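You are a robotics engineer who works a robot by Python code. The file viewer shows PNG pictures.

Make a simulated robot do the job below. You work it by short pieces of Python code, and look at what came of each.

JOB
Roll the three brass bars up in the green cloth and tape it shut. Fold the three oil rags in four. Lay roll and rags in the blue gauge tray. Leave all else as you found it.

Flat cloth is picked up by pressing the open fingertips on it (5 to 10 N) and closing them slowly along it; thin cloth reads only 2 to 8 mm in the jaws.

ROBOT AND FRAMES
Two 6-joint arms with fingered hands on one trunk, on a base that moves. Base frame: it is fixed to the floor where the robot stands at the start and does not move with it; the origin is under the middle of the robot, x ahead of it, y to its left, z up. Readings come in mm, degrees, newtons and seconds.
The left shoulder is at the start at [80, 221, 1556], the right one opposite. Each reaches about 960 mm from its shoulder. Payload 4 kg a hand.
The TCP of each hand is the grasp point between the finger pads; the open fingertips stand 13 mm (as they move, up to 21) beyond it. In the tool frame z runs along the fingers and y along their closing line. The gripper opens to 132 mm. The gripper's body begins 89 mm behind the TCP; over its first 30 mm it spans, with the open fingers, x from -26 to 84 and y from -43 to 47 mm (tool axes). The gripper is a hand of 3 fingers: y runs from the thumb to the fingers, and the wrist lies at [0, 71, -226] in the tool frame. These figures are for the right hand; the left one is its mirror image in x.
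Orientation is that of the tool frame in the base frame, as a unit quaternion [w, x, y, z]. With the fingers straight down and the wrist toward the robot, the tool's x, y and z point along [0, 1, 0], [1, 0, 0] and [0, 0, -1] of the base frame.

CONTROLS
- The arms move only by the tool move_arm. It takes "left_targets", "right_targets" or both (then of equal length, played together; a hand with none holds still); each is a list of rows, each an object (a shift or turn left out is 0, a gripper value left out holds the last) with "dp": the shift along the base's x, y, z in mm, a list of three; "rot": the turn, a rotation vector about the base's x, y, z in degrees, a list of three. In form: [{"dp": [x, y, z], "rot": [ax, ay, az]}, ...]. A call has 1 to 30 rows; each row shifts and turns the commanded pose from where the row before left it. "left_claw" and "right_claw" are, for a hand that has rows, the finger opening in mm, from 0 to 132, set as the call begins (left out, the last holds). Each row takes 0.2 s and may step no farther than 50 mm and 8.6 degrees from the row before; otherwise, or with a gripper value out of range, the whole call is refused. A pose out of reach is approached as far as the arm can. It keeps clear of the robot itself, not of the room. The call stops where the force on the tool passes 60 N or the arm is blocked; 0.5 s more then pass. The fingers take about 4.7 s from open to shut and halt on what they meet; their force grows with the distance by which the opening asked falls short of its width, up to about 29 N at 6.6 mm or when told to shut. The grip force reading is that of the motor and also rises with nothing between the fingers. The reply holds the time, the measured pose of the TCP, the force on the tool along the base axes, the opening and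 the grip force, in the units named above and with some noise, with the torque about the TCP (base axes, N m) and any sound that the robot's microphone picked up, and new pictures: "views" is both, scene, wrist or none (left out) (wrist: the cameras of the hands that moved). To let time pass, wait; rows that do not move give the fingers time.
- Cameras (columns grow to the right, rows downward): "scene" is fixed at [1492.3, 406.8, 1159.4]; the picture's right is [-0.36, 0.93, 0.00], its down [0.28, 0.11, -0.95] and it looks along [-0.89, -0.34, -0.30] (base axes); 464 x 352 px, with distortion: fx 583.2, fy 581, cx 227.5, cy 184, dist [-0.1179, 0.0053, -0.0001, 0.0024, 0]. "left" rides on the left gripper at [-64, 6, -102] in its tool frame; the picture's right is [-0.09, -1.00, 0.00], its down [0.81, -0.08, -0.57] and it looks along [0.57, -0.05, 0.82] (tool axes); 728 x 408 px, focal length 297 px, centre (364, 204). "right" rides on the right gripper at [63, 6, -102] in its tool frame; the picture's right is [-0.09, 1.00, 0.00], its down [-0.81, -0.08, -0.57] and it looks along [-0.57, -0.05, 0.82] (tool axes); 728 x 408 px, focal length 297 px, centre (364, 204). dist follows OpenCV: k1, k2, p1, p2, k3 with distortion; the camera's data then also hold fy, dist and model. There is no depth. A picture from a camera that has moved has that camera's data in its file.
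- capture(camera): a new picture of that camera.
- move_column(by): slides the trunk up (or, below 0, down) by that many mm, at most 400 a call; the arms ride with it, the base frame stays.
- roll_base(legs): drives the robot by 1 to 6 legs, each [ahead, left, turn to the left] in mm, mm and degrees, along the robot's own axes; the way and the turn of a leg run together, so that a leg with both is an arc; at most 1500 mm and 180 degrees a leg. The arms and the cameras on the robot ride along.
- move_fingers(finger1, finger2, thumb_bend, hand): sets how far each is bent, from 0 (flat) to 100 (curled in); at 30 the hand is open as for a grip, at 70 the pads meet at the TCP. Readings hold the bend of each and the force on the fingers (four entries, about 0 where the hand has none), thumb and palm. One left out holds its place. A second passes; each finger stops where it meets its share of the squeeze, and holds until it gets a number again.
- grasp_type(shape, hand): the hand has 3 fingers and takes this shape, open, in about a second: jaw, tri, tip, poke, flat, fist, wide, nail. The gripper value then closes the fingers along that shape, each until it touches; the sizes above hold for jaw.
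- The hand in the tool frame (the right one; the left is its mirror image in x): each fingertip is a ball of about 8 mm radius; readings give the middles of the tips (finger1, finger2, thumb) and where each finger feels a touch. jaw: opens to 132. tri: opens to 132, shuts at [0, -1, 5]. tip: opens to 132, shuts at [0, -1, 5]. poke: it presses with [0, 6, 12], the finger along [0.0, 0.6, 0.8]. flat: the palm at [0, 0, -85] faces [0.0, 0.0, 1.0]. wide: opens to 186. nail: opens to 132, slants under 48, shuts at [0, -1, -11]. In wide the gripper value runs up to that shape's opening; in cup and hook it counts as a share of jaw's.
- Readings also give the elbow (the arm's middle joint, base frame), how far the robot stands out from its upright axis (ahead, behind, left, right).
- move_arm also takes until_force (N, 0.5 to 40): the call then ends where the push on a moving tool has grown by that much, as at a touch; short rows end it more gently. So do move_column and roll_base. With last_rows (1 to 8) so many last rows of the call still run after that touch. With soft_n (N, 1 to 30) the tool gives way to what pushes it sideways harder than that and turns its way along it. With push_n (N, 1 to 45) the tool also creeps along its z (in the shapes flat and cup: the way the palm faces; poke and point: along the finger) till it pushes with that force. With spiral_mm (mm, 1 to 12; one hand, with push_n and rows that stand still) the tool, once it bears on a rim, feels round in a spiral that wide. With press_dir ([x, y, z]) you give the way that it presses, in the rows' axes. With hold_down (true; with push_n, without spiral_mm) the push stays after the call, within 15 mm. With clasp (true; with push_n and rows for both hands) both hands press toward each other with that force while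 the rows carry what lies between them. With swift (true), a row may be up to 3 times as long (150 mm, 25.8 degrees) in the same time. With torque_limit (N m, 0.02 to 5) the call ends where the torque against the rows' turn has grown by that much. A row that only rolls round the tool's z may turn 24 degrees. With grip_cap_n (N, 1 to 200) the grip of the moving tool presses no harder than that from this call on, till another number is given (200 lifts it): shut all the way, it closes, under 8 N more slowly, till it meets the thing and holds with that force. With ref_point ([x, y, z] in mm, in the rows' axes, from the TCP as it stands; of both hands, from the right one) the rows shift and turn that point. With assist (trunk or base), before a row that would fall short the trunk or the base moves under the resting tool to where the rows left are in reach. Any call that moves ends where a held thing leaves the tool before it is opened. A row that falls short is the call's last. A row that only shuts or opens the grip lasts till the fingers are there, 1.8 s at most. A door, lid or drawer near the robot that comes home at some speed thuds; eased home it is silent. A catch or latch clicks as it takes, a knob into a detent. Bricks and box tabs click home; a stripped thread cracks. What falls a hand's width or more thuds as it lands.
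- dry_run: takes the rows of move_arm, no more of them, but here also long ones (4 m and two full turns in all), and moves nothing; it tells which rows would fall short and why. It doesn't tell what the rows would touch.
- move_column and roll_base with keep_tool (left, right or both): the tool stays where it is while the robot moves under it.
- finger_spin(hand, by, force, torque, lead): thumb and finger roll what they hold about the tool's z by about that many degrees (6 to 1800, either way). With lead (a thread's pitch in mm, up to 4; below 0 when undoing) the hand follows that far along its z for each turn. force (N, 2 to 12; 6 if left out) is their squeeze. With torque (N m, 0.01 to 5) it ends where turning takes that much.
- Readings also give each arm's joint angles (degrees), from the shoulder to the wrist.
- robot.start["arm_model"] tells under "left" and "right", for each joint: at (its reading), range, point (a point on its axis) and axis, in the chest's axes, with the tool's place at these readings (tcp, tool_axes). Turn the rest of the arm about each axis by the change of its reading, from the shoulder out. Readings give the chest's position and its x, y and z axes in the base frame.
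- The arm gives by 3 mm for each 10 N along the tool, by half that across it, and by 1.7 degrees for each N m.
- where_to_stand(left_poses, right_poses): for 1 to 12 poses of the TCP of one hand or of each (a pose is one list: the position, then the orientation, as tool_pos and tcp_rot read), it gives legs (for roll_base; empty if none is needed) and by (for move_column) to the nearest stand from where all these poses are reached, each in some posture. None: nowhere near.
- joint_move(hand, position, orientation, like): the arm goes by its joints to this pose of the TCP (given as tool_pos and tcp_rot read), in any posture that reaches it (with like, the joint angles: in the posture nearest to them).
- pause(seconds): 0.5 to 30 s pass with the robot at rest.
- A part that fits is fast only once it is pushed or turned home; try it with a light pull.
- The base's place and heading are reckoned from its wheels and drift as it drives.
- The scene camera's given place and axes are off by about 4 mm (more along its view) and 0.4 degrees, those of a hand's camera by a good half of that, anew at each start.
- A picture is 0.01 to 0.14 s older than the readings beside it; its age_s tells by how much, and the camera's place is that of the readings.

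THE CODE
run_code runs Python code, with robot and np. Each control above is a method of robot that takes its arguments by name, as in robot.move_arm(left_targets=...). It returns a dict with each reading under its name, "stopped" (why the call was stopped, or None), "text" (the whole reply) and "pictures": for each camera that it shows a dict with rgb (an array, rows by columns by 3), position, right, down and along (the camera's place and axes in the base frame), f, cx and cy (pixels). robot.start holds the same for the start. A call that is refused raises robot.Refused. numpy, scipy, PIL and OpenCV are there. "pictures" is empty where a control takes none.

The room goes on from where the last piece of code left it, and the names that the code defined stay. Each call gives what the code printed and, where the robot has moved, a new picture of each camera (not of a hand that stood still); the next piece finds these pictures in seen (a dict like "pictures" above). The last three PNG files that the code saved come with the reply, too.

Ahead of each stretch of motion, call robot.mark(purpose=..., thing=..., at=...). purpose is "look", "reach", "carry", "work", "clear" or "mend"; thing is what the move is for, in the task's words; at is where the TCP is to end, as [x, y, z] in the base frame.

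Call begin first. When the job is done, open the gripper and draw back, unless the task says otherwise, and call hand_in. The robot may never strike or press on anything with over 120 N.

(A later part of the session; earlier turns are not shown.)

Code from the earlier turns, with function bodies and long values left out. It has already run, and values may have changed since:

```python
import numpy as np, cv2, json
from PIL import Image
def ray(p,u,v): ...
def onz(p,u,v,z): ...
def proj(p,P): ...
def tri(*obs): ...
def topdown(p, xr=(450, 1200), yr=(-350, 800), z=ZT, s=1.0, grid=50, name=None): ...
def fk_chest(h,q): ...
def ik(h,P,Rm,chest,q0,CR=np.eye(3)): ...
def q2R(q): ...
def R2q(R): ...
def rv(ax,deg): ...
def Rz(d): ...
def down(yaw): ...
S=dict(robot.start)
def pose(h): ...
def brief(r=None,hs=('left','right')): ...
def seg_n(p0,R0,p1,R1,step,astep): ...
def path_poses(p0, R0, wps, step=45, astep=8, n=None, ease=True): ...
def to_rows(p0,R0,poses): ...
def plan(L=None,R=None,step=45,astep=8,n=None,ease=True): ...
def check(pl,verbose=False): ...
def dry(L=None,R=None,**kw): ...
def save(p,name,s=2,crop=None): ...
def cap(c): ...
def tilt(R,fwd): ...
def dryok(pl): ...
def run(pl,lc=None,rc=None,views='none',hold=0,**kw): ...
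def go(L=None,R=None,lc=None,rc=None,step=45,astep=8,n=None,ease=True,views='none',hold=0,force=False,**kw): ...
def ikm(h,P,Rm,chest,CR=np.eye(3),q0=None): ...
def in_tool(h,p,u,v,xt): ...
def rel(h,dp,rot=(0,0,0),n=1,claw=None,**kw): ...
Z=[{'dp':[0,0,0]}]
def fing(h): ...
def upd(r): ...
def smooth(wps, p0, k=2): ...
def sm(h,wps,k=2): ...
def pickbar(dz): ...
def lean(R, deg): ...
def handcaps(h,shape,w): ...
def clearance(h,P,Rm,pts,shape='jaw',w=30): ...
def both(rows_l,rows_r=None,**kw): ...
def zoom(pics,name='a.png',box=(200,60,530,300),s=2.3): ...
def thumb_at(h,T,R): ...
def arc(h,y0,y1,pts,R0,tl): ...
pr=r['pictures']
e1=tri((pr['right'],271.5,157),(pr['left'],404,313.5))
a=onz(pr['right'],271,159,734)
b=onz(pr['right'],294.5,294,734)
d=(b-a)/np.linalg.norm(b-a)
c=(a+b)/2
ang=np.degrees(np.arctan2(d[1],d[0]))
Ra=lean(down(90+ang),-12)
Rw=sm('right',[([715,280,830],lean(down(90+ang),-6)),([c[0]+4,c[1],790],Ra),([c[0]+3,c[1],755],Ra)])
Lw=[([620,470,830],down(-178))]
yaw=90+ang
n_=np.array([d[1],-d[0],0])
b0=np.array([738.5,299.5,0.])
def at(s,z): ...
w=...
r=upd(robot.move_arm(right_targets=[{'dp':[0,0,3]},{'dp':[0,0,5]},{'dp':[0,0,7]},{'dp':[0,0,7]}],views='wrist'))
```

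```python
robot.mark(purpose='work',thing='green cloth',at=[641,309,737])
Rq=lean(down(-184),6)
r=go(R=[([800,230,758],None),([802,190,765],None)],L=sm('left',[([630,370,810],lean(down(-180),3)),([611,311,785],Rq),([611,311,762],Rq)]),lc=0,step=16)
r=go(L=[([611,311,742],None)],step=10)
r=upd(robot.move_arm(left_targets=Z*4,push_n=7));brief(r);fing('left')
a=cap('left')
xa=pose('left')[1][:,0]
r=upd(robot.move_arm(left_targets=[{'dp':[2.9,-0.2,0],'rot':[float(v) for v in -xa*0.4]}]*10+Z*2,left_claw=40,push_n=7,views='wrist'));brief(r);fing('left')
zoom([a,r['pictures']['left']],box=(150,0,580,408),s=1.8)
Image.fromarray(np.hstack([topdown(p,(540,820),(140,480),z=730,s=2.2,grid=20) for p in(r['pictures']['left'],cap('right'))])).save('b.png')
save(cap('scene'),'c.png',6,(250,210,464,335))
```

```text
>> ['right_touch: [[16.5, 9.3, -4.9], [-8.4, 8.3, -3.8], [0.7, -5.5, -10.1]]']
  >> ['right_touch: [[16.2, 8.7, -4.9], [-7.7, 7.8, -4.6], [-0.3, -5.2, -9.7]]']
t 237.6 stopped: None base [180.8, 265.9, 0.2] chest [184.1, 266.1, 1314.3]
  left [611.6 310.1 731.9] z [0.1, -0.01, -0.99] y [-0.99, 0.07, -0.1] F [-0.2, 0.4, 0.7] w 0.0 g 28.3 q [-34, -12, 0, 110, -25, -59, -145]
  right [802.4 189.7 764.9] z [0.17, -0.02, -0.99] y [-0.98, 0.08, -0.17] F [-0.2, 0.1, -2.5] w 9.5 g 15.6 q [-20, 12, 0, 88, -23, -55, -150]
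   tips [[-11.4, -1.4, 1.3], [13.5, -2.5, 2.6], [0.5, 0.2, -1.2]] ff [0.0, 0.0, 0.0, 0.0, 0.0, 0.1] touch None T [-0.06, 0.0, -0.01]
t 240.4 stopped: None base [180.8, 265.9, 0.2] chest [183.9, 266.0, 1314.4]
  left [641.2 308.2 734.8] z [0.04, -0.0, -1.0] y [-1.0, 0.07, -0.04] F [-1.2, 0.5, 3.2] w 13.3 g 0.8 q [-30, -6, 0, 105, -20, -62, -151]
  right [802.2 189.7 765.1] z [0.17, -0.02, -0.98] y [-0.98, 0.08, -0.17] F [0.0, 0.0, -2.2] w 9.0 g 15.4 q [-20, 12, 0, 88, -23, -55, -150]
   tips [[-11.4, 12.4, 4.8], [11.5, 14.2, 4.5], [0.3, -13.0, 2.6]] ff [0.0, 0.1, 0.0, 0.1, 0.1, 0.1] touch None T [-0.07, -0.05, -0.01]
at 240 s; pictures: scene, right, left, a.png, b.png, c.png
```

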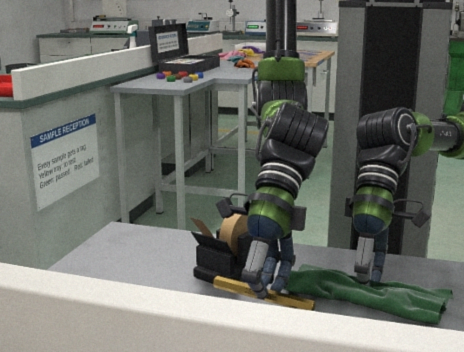

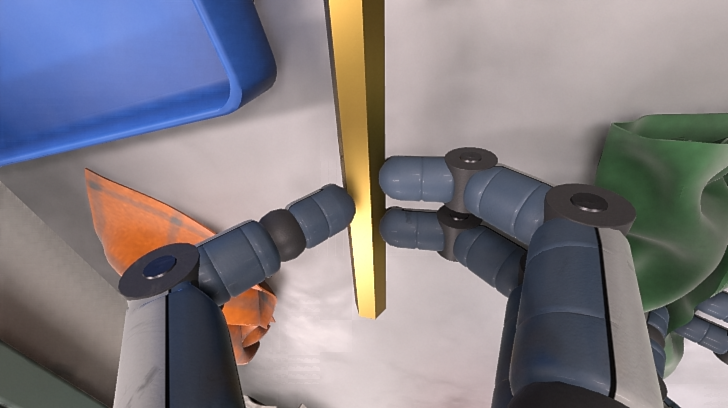

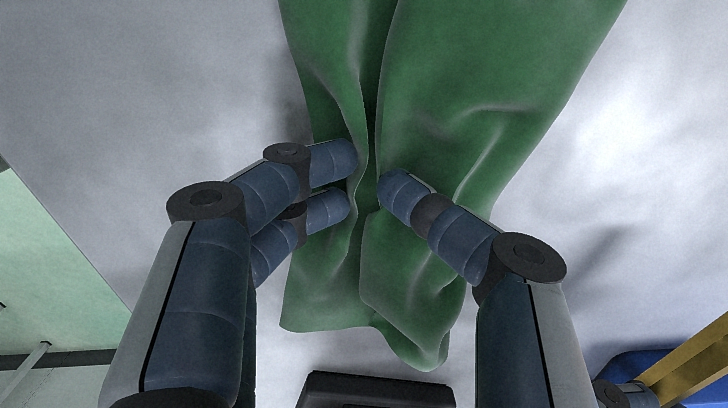

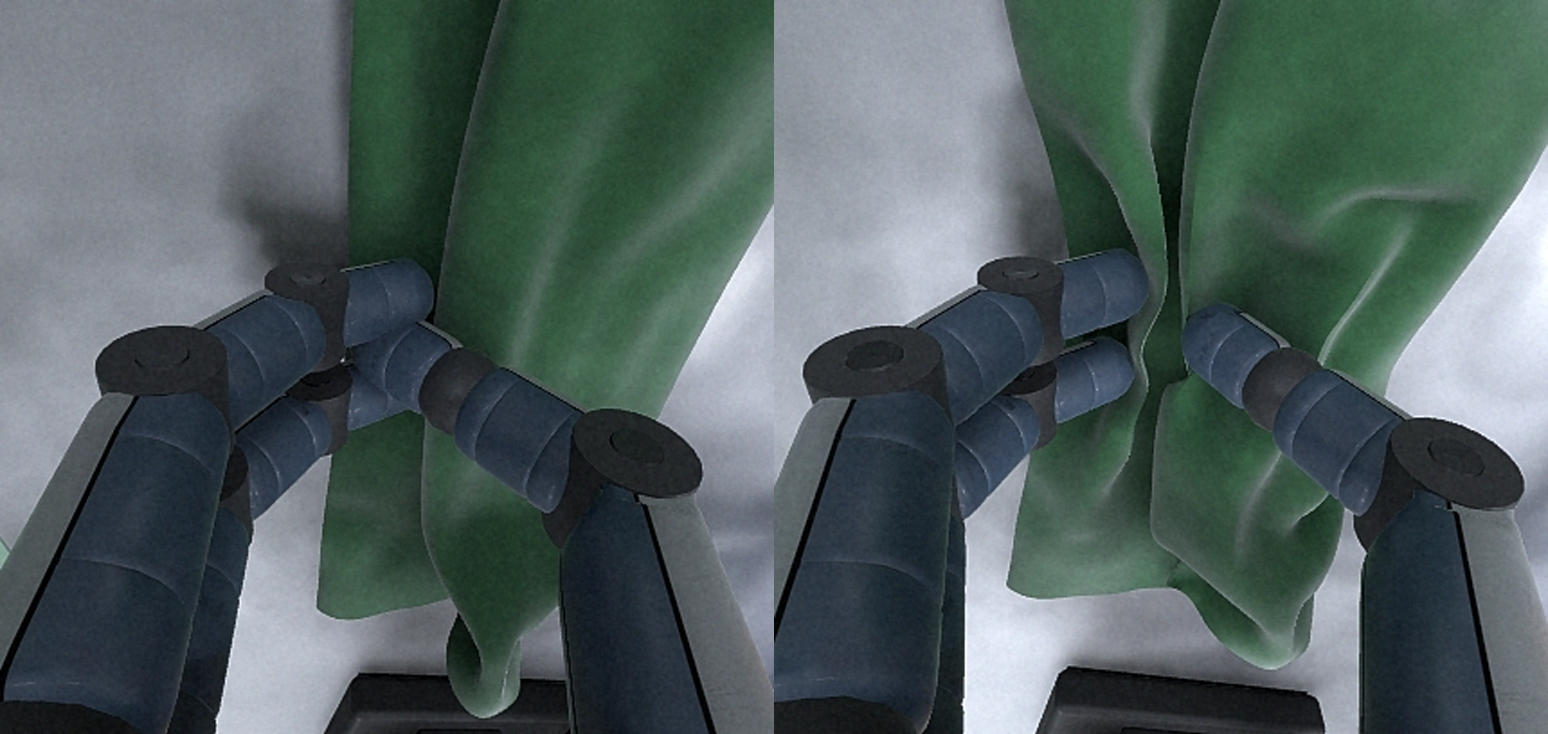

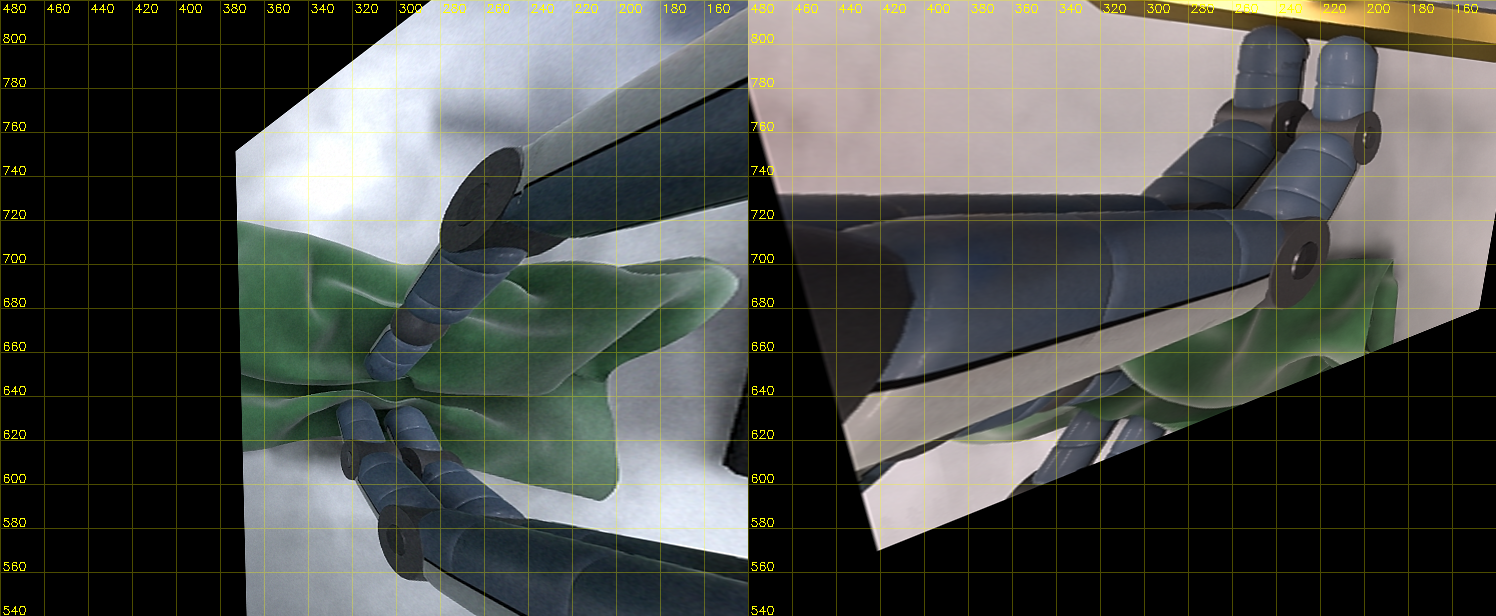

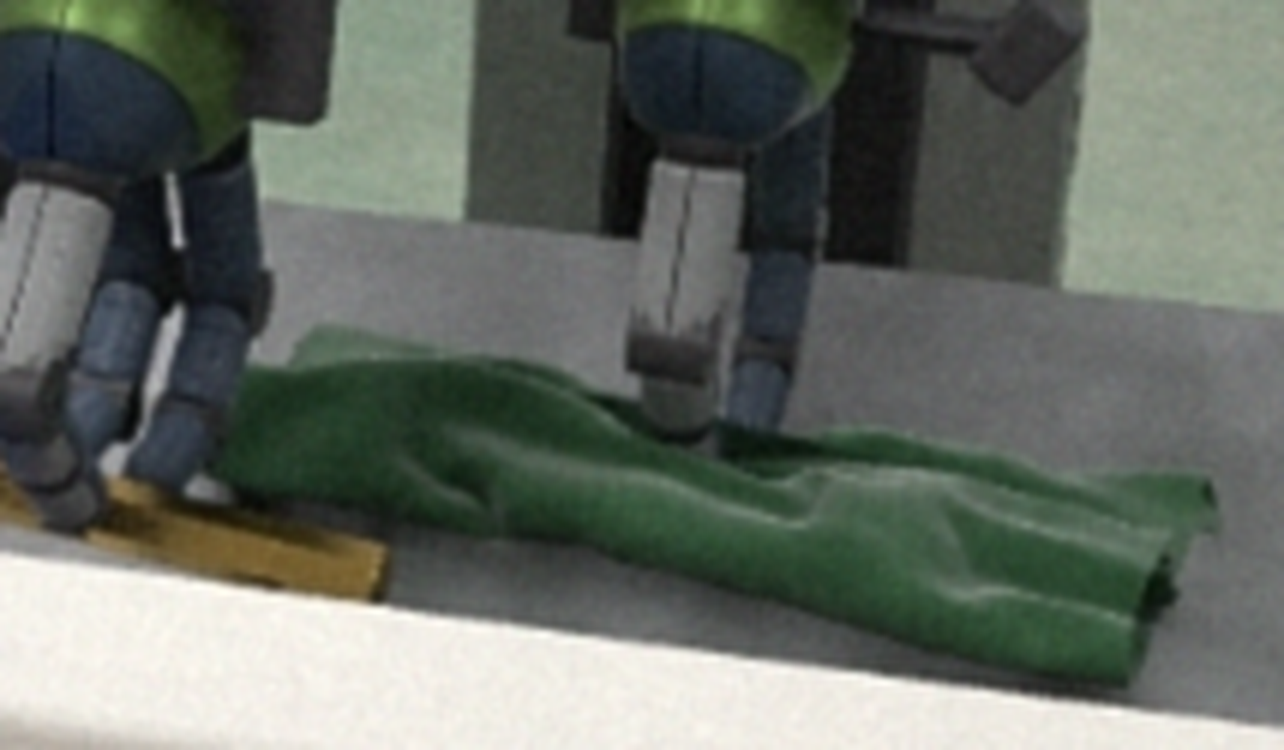

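```python
ps=cap('scene'); pl=cap('left'); pr=cap('right')
save(ps,'s.png',2); save(pl,'l.png',2); save(pr,'r.png',2)
print(S['text'] if 'text' in S else S.keys())
import inspect
```

```text
clock: 240.4
left_tool_pos: [641.2, 308.2, 734.8]
left_tcp_rot: [0.013, -0.683, 0.731, -0.013]
left_ft_force: [-1.2, 0.5, 3.2]
left_mean force: [-1.07, 0.55, 2.74]
left_torque: [-0.07, -0.05, -0.01]
left_gripper_width: 13.3
left_grasp_force: 0.8
left_shape: jaw
left_bend: [68.0, 67.0, 66.0]
left_finger forces: [0.0, 0.1, 0.0, 0.1, 0.1, 0.1]
left_fingertips: [[-11.4, 12.4, 4.8], [11.5, 14.2, 4.5], [0.3, -13.0, 2.6]]
left_joint angles: [-30.0, -5.5, 0.0, 105.3, -19.6, -62.1, -150.6]
left_elbow: [263.0, 486.0, 938.0]
right_tool_pos: [802.2, 189.7, 765.1]
right_tcp_rot: [0.058, -0.676, 0.732, -0.065]
right_ft_force: [0.0, 0.0, -2.2]
right_mean force: [-0.03, 0.11, -2.21]
right_torque: [0.0, 0.0, -0.01]
right_gripper_width: 9.0
right_grasp_force: 15.4
right_shape: nail
right_bend: [72.0, 72.0, 56.0]
right_finger forces: [3.4, 9.7, 0.0, 0.0, 11.3, 0.0]
right_fingertips: [[11.8, 13.6, -12.4], [-11.4, 12.6, -12.0], [-0.1, -12.6, -10.5]]
right_touch: [[16.6, 9.2, -5.1], [-6.8, 8.8, -5.2], [0.4, -5.8, -10.0]]
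right_joint angles: [-19.7, 11.8, 0.0, 88.0, -22.8, -54.6, -150.3]
right_elbow: [369.0, 83.0, 955.0]
left joints allow a turn about the tool's z of: [10.0, -60.0]
trunk travel left (down, up): [-567.0, 273.0]
robot x, y, heading: [180.8, 265.9, 0.2]
stands out: [680.0, 290.0, 320.0, 310.0]
chest position: [183.9, 266.0, 1314.4]
chest axes: [[1.0, -0.0012, -0.0019], [0.0012, 1.0, 0.0], [0.0019, 0.0, 1.0]]
at 240 s; pictures: s.png, l.png, r.png
```

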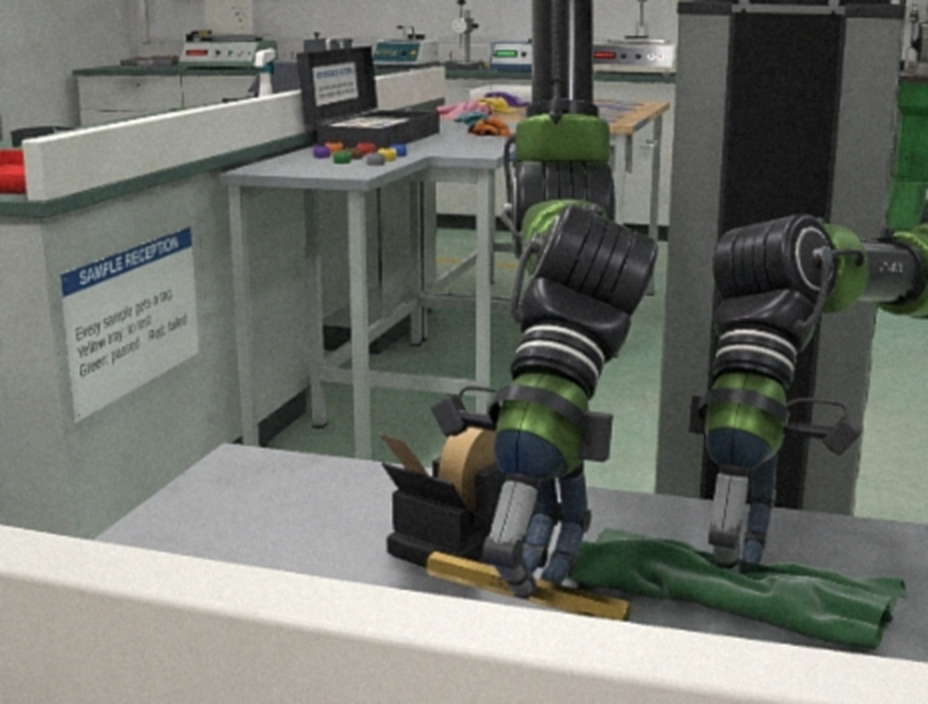

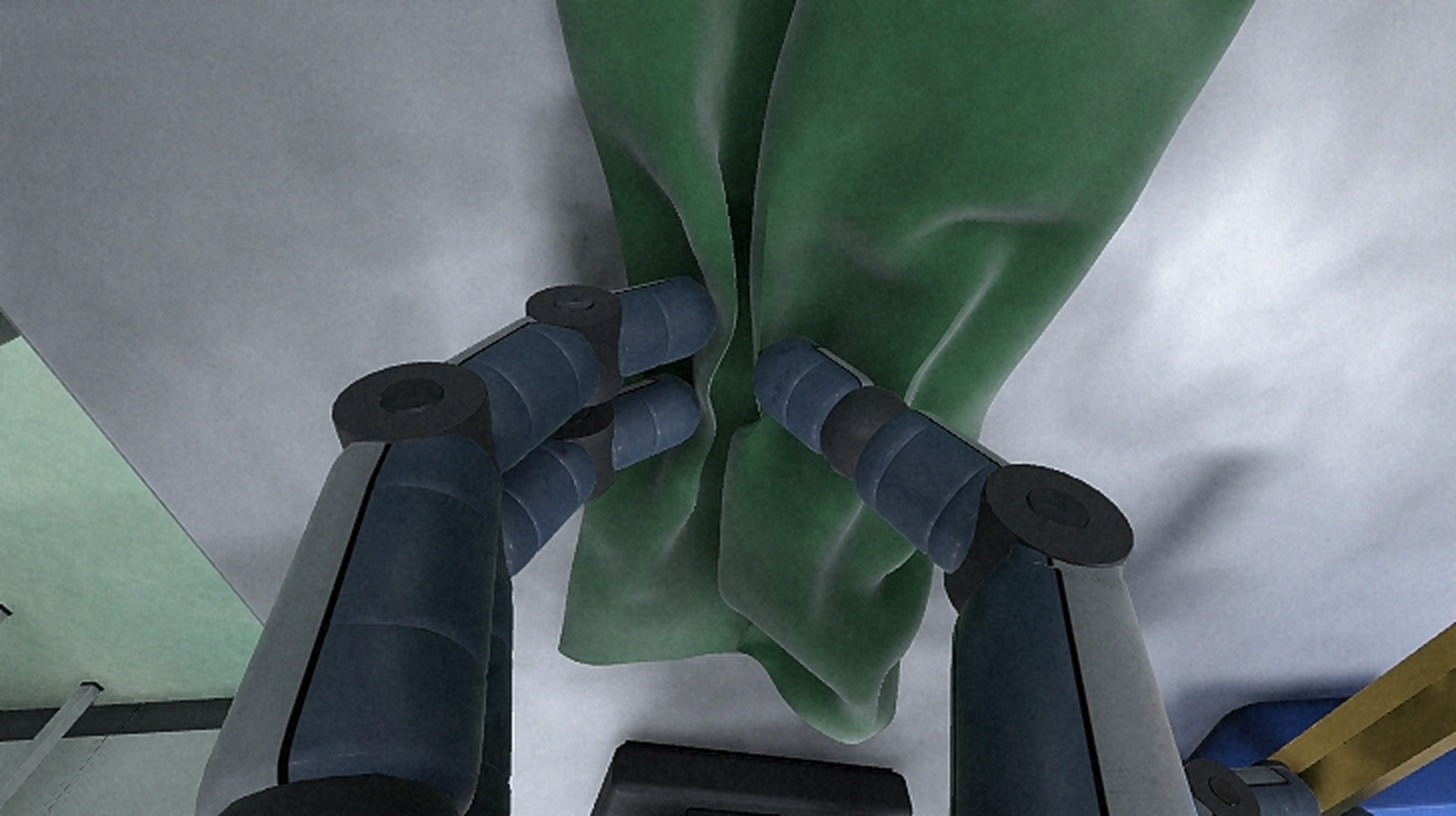

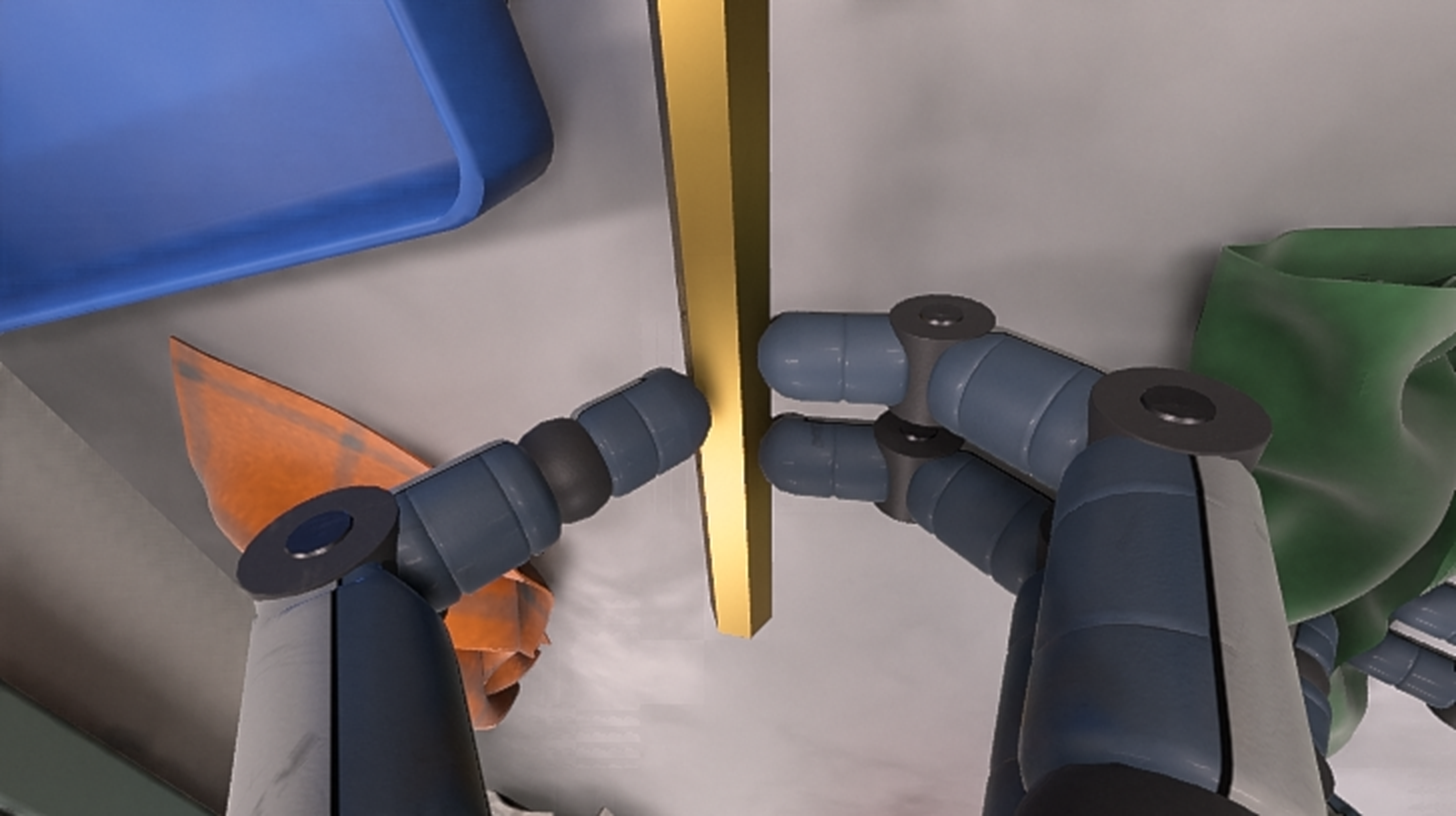

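```python
a=topdown(pl,xr=(560,760),yr=(160,470),z=726,s=3.5,grid=20)
b=topdown(pl,xr=(560,760),yr=(160,470),z=738,s=3.5,grid=20)
Image.fromarray(a).save('a.png'); Image.fromarray(b).save('b.png')
save(ps,'s.png',6,crop=(270,245,464,335))
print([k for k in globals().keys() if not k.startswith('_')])
```

```text
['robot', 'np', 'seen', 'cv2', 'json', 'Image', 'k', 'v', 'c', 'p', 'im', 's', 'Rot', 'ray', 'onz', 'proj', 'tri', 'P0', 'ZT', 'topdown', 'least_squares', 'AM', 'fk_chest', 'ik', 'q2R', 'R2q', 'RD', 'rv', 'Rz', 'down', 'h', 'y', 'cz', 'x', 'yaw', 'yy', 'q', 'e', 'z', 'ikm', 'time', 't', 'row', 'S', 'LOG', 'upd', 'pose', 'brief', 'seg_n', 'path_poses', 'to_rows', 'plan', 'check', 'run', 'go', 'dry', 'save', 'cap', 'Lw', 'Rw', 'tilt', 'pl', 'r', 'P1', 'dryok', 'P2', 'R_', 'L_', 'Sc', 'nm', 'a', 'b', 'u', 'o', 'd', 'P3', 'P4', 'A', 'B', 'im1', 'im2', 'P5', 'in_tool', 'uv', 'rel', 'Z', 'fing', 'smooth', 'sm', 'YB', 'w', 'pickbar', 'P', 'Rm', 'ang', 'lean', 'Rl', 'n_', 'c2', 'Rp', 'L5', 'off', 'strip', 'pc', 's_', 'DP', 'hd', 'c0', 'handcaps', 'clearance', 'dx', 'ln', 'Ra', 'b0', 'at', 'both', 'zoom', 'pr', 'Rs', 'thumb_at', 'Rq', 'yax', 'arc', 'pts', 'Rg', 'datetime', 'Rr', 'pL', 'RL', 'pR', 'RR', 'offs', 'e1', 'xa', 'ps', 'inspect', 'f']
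at 240 s; pictures: a.png, b.png, s.png
```

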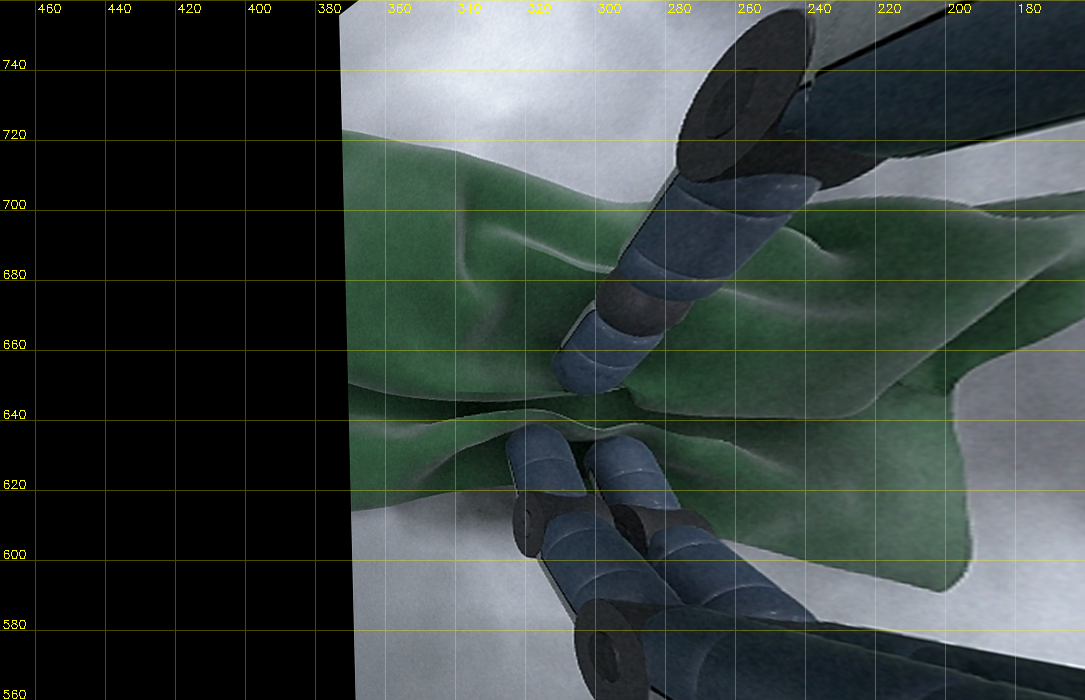

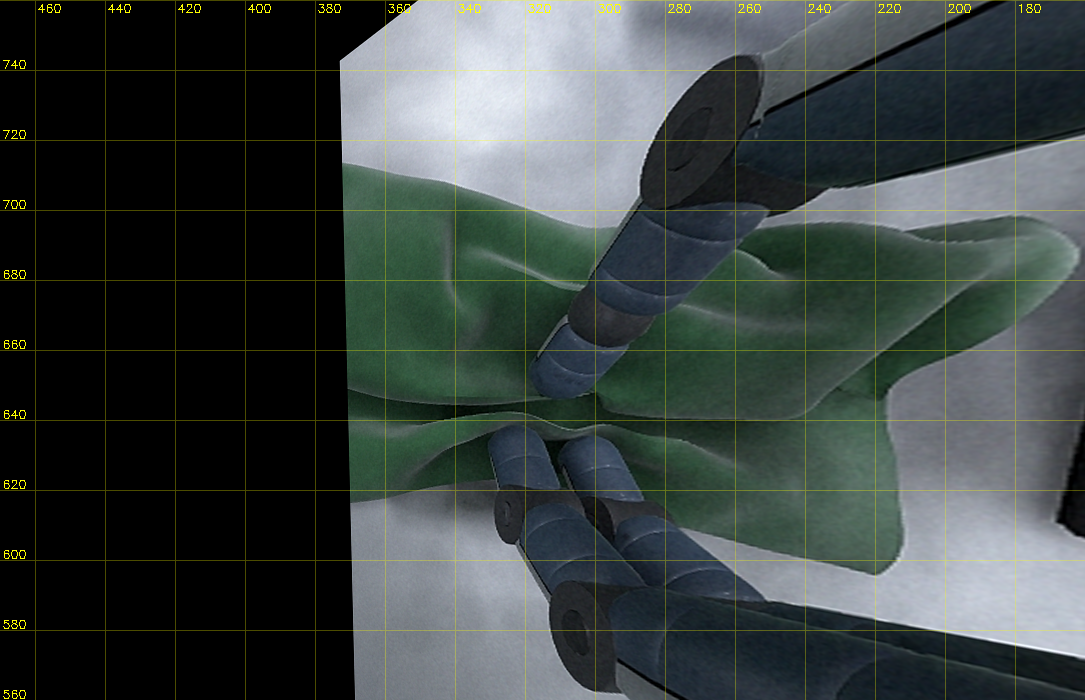

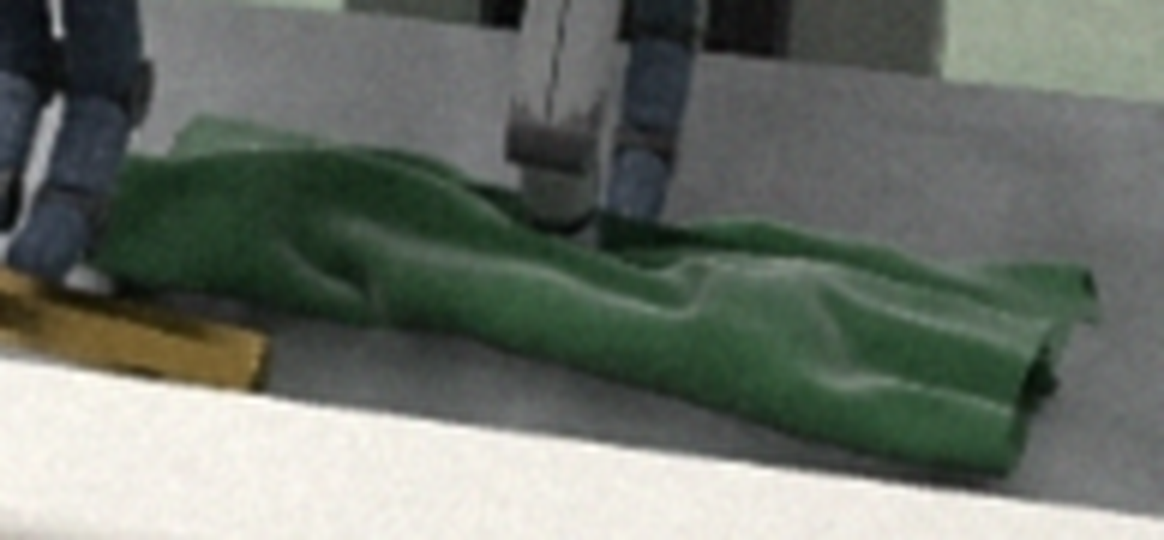

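```python
for u,v in [(430/2,563/2),(628/2,607/2)]: print(onz(ps,u,v,757).round(0))
p,R=pose('left')
robot.mark(purpose='mend',thing='green cloth',at=[622,309,735])
ax=R[:,0]*2.5
rows=[{'dp':[-1,0,1.0],'rot':ax.tolist()},{'dp':[-1,0,0.8],'rot':ax.tolist()}]+[{'dp':[-4.5,0.3,0]}]*4
r=upd(robot.move_arm(left_targets=rows,push_n=4,press_dir=[0,0,-1])); brief(r,['left']); fing('left')
robot.mark(purpose='reach',thing='green cloth roll',at=[678,335,785])
p,R=pose('left')
r=go(L=sm('left',[(p+[0,0,25],None),(np.array([660,330,785.]),down(-182)),(np.array([680,340,790.]),down(-180))]),lc=22,step=25); brief(r,['left'])
pl=cap('left'); ps=cap('scene')
topdown(pl,xr=(560,760),yr=(140,470),z=732,s=3.5,grid=20,name='a.png'); save(ps,'s.png',6,crop=(270,245,464,335))
```

```text
[767. 108. 757.]
[780. 262. 757.]
t 242.2 stopped: None base [180.9, 265.9, 0.2] chest [183.8, 266.1, 1314.4]
  left [622.  309.5 735. ] z [0.13, -0.01, -0.99] y [-0.99, 0.07, -0.13] F [1.4, 0.5, 3.5] w 13.0 g 0.7 q [-33, -11, 0, 109, -25, -57, -145]
   tips [[-12.1, 10.9, 5.1], [11.7, 10.8, 4.4], [0.1, -15.3, 3.9]] ff [0.1, 0.0, 0.1, 0.0, 0.1, 0.0] touch None T [-0.05, 0.09, -0.02]
Traceback (most recent call last):
  File "code76", line 9, in <module>
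    r=go(L=sm('left',[(p+[0,0,25],None),(np.array([660,330,785.]),down(-182)),(np.array([680,340,790.]),down(-180))]),lc=22,step=25); brief(r,['left'])
           ~~^^^^^^^^^^^^^^^^^^^^^^^^^^^^^^^^^^^^^^^^^^^^^^^^^^^^^^^^^^^^^^^^^^^^^^^^^^^^^^^^^^^^^^^^^^^^^^^^^^^^^^^^
  File "code24", line 13, in sm
    def sm(h,wps,k=2): return smooth(wps,pose(h),k)
                              ~~~~~~^^^^^^^^^^^^^^^
  File "code24", line 10, in smooth
    if i<len(pts)-2:new.append(mix(pts[i],pts[i+1],.75))
                               ~~~^^^^^^^^^^^^^^^^^^^^^
  File "code24", line 5, in mix
    def mix(a,b,f): return (a[0]+(b[0]-a[0])*f, Rot.from_rotvec(Rot.from_matrix(b[1]@a[1].T).as_rotvec()*f).as_matrix()@a[1])
                                                                                ~~~~^~~~~~~
ValueError: matmul: Input operand 0 does not have enough dimensions (has 0, gufunc core with signature (n?,k),(k,m?)->(n?,m?) requires 1)
at 242 s; pictures: scene, left
```

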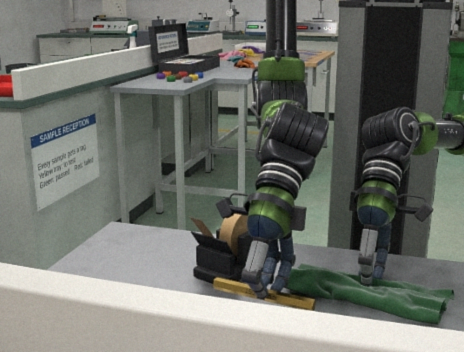

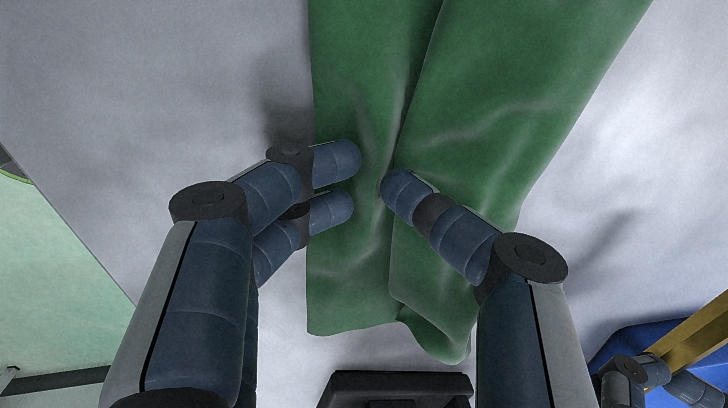

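```python
for u,v in [(430/2,563/2),(628/2,607/2)]: print(onz(ps,u,v,772).round(0))
p,R=pose('left')
r=go(L=sm('left',[(p+[0,0,25],R),(np.array([655,322,783.]),down(-183)),(np.array([680,330,785.]),down(-182))]),lc=22,step=25); brief(r,['left'])
pl=cap('left'); ps=cap('scene')
topdown(pl,xr=(560,760),yr=(140,470),z=732,s=3.5,grid=20,name='a.png'); save(ps,'s.png',6,crop=(270,245,464,335)); save(pl,'l.png',2)
```

```text
[794. 119. 772.]
[807. 267. 772.]
  >> ['right_touch: [[14.4, 9.0, -5.3], [-6.4, 7.4, -5.3], [0.2, -5.4, -9.4]]']
t 243.7 stopped: None base [180.8, 265.9, 0.2] chest [184.5, 266.0, 1314.3]
  left [678.8 330.2 783.1] z [-0.0, -0.0, -1.0] y [-1.0, 0.04, 0.0] F [-0.4, 0.4, -0.1] w 23.0 g 0.1 q [-24, 0, 0, 108, -15, -71, -158]
at 244 s; pictures: scene, left, a.png, s.png, l.png
```

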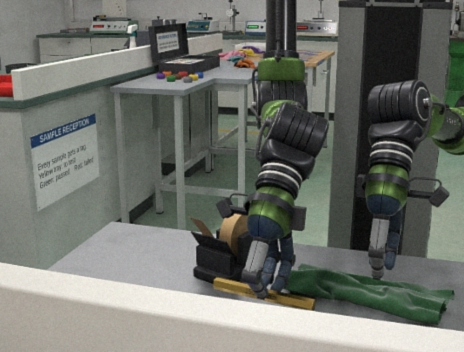

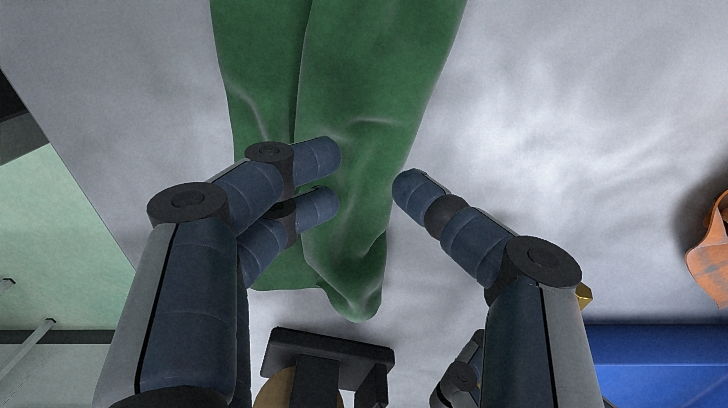

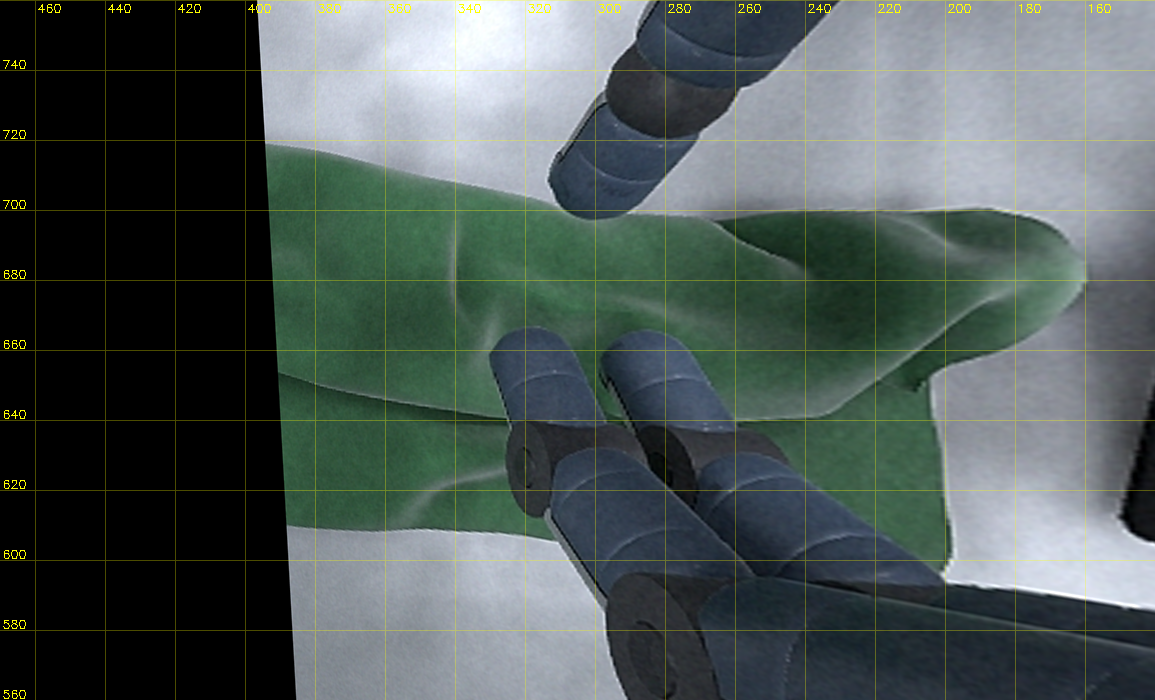

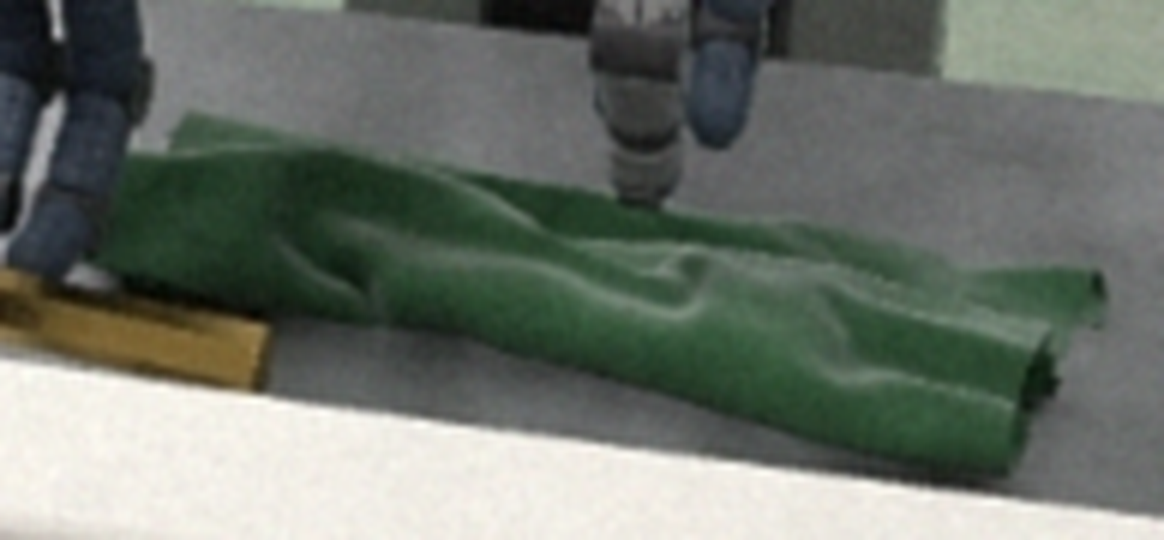

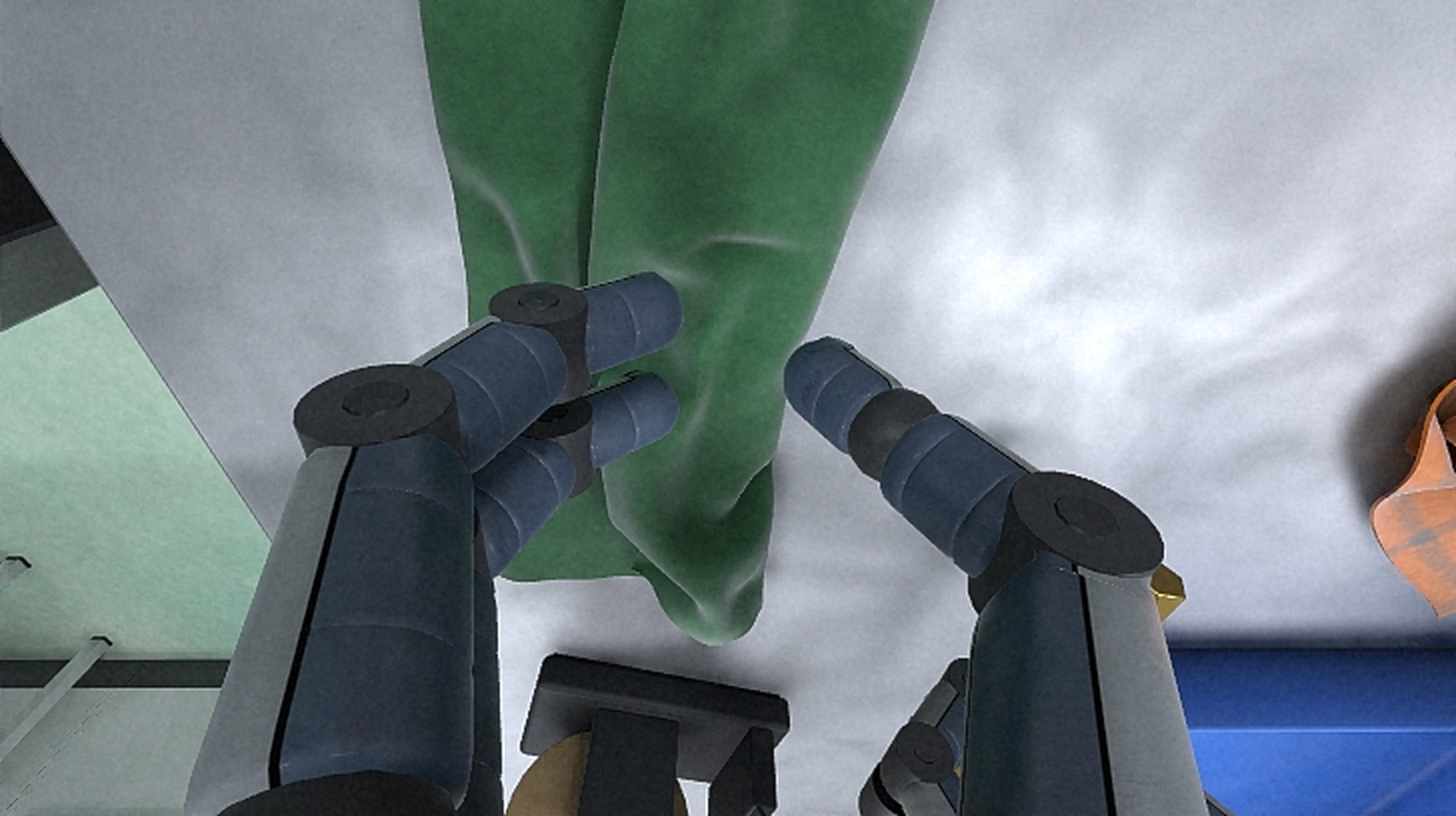

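```python
robot.mark(purpose='reach',thing='green cloth roll',at=[682,322,750])
r=go(L=[(np.array([682,322,763.]),down(-182))],lc=10,step=10,n=3)
r=rel('left',[0,0,-24],n=6,until_force=4); brief(r,['left']); fing('left')
pl=cap('left'); save(pl,'l.png',2)
```

```text
>> ['right_touch: [[14.8, 8.7, -5.4], [-7.7, 8.4, -5.5], [0.1, -4.8, -10.2]]']
  >> ['right_touch: [[15.2, 8.7, -4.9], [-8.0, 8.0, -5.4], [0.0, -5.3, -10.1]]']
t 246.7 stopped: stopped in row 6 (left hand): the force on the tool changed by as much as was asked; the commanded pose now lies on the row's line, as far along as the tool got base [180.9, 265.9, 0.2] chest [184.7, 265.9, 1314.3]
  left [682.8 322.2 750.7] z [-0.0, -0.0, -1.0] y [-1.0, 0.04, -0.0] F [-0.1, 0.4, 2.4] w 8.8 g 0.1 q [-25, 1, 0, 102, -16, -66, -155]
   tips [[-12.5, 13.8, 4.5], [12.6, 11.0, 4.6], [0.8, -13.9, 4.2]] ff [0.0, 0.0, 0.1, 0.1, 0.1, 0.1] touch None T [-0.12, -0.03, -0.01]
at 247 s; pictures: scene, left, l.png
```

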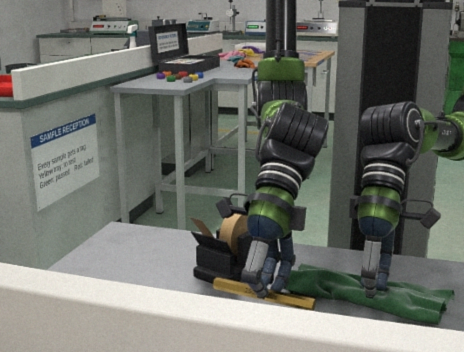

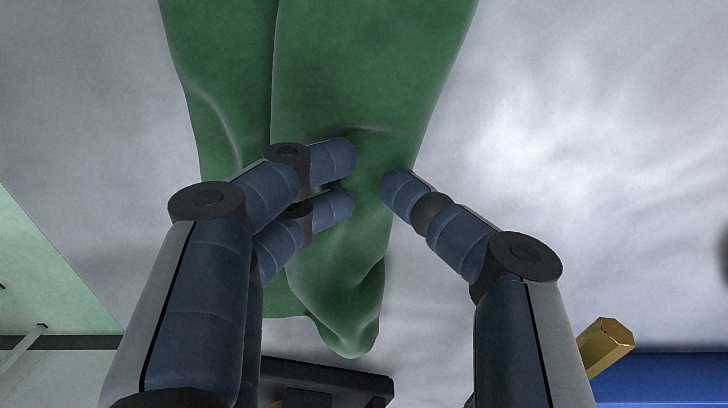

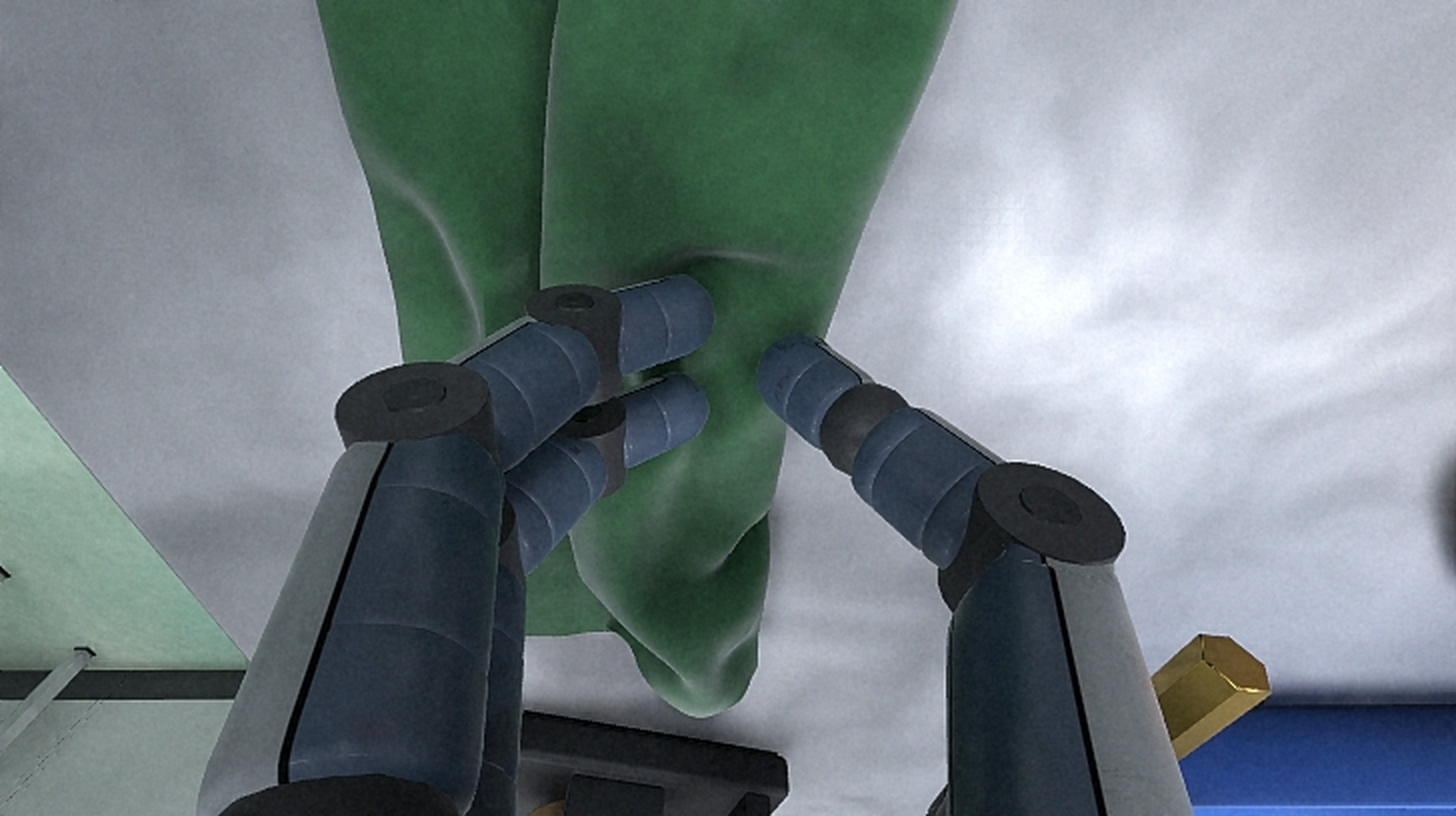

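```python
p,R=pose('left')
robot.mark(purpose='carry',thing='green cloth roll',at=[688,447,750])
rows=[{'dp':[0,0,-0.5]},{'dp':[0,0,-0.5]}]+[{'dp':[0.04*d,d,0]} for d in [4,8,13,16,17,17,17,15,11,7]]
d=robot.dry_run(left_targets=rows); print(d['text'][:600])
```

```text
left hand would fall short: row 11 (row 11: joint 6 at its end (1 is at the shoulder); short by 7.0 mm and 0.0 degrees; the last pose is in reach with the trunk moved by 150.0 mm; with assist the robot looks for a place from which the rows are in reach)
left fingertips at the last pose, as now bent (base frame): [[674.0, 460.0, 744.0], [674.0, 436.0, 743.0], [701.0, 447.0, 744.0]]
at 247 s; pictures: scene
```

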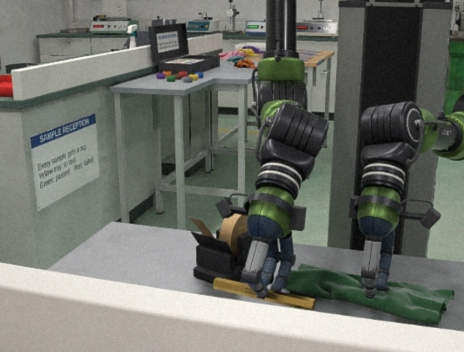

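```python
for tot in (4,6,8):
    rows=[{'dp':[0,0,-0.5]},{'dp':[0,0,-0.5]}]+[{'dp':[0.0,d,0],'rot':[0,0,tot*d/125]} for d in [4,8,13,16,17,17,17,15,11,7]]
    d=robot.dry_run(left_targets=rows); print(tot,d['text'][:200])
    if 'short' not in d['text'].split('\n')[0] or 'no row' in d['text'].lower(): break
```

```text
4 every row is in reach
left fingertips at the last pose, as now bent (base frame): [[668.0, 459.0, 744.0], [670.0, 435.0, 743.0], [696.0, 448.0, 744.0]]
at 247 s; pictures: scene
```

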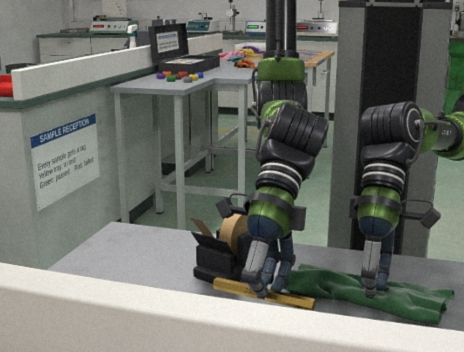

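```python
tot=5
rows=[{'dp':[0,0,-0.5]},{'dp':[0,0,-0.5]}]+[{'dp':[0.0,d,0],'rot':[0,0,tot*d/125]} for d in [4,8,13,16,17,17,17,15,11,7]]
robot.mark(purpose='carry',thing='green cloth roll',at=[683,447,750])
r=upd(robot.move_arm(left_targets=rows,push_n=5,press_dir=[0,0,-1])); brief(r); fing('left')
pl=cap('left'); ps=cap('scene'); pr=cap('right')
topdown(pl,xr=(560,760),yr=(260,560),z=732,s=3.5,grid=20,name='a.png'); save(ps,'s.png',6,crop=(270,245,464,335)); save(pr,'r.png',2)
```

```text
t 249.9 stopped: None base [180.8, 265.9, 0.2] chest [183.9, 265.9, 1314.4]
  left [682.  445.9 749.3] z [-0.0, -0.01, -1.0] y [-1.0, -0.05, 0.0] F [-0.2, -2.0, 5.1] w 10.6 g 0.0 q [-7, -4, 0, 107, -7, -63, -169]
  right [802.2 189.6 765.1] z [0.17, -0.02, -0.98] y [-0.98, 0.08, -0.17] F [0.1, -0.6, -2.7] w 9.4 g 15.6 q [-20, 12, 0, 88, -23, -55, -150]
   tips [[-12.5, 13.8, 4.5], [11.8, 12.8, 5.0], [0.3, -15.5, 4.7]] ff [0.0, 0.0, 0.0, 0.0, 0.1, 0.0] touch None T [-0.02, -0.09, -0.03]
at 250 s; pictures: scene, left, a.png, s.png, r.png
```

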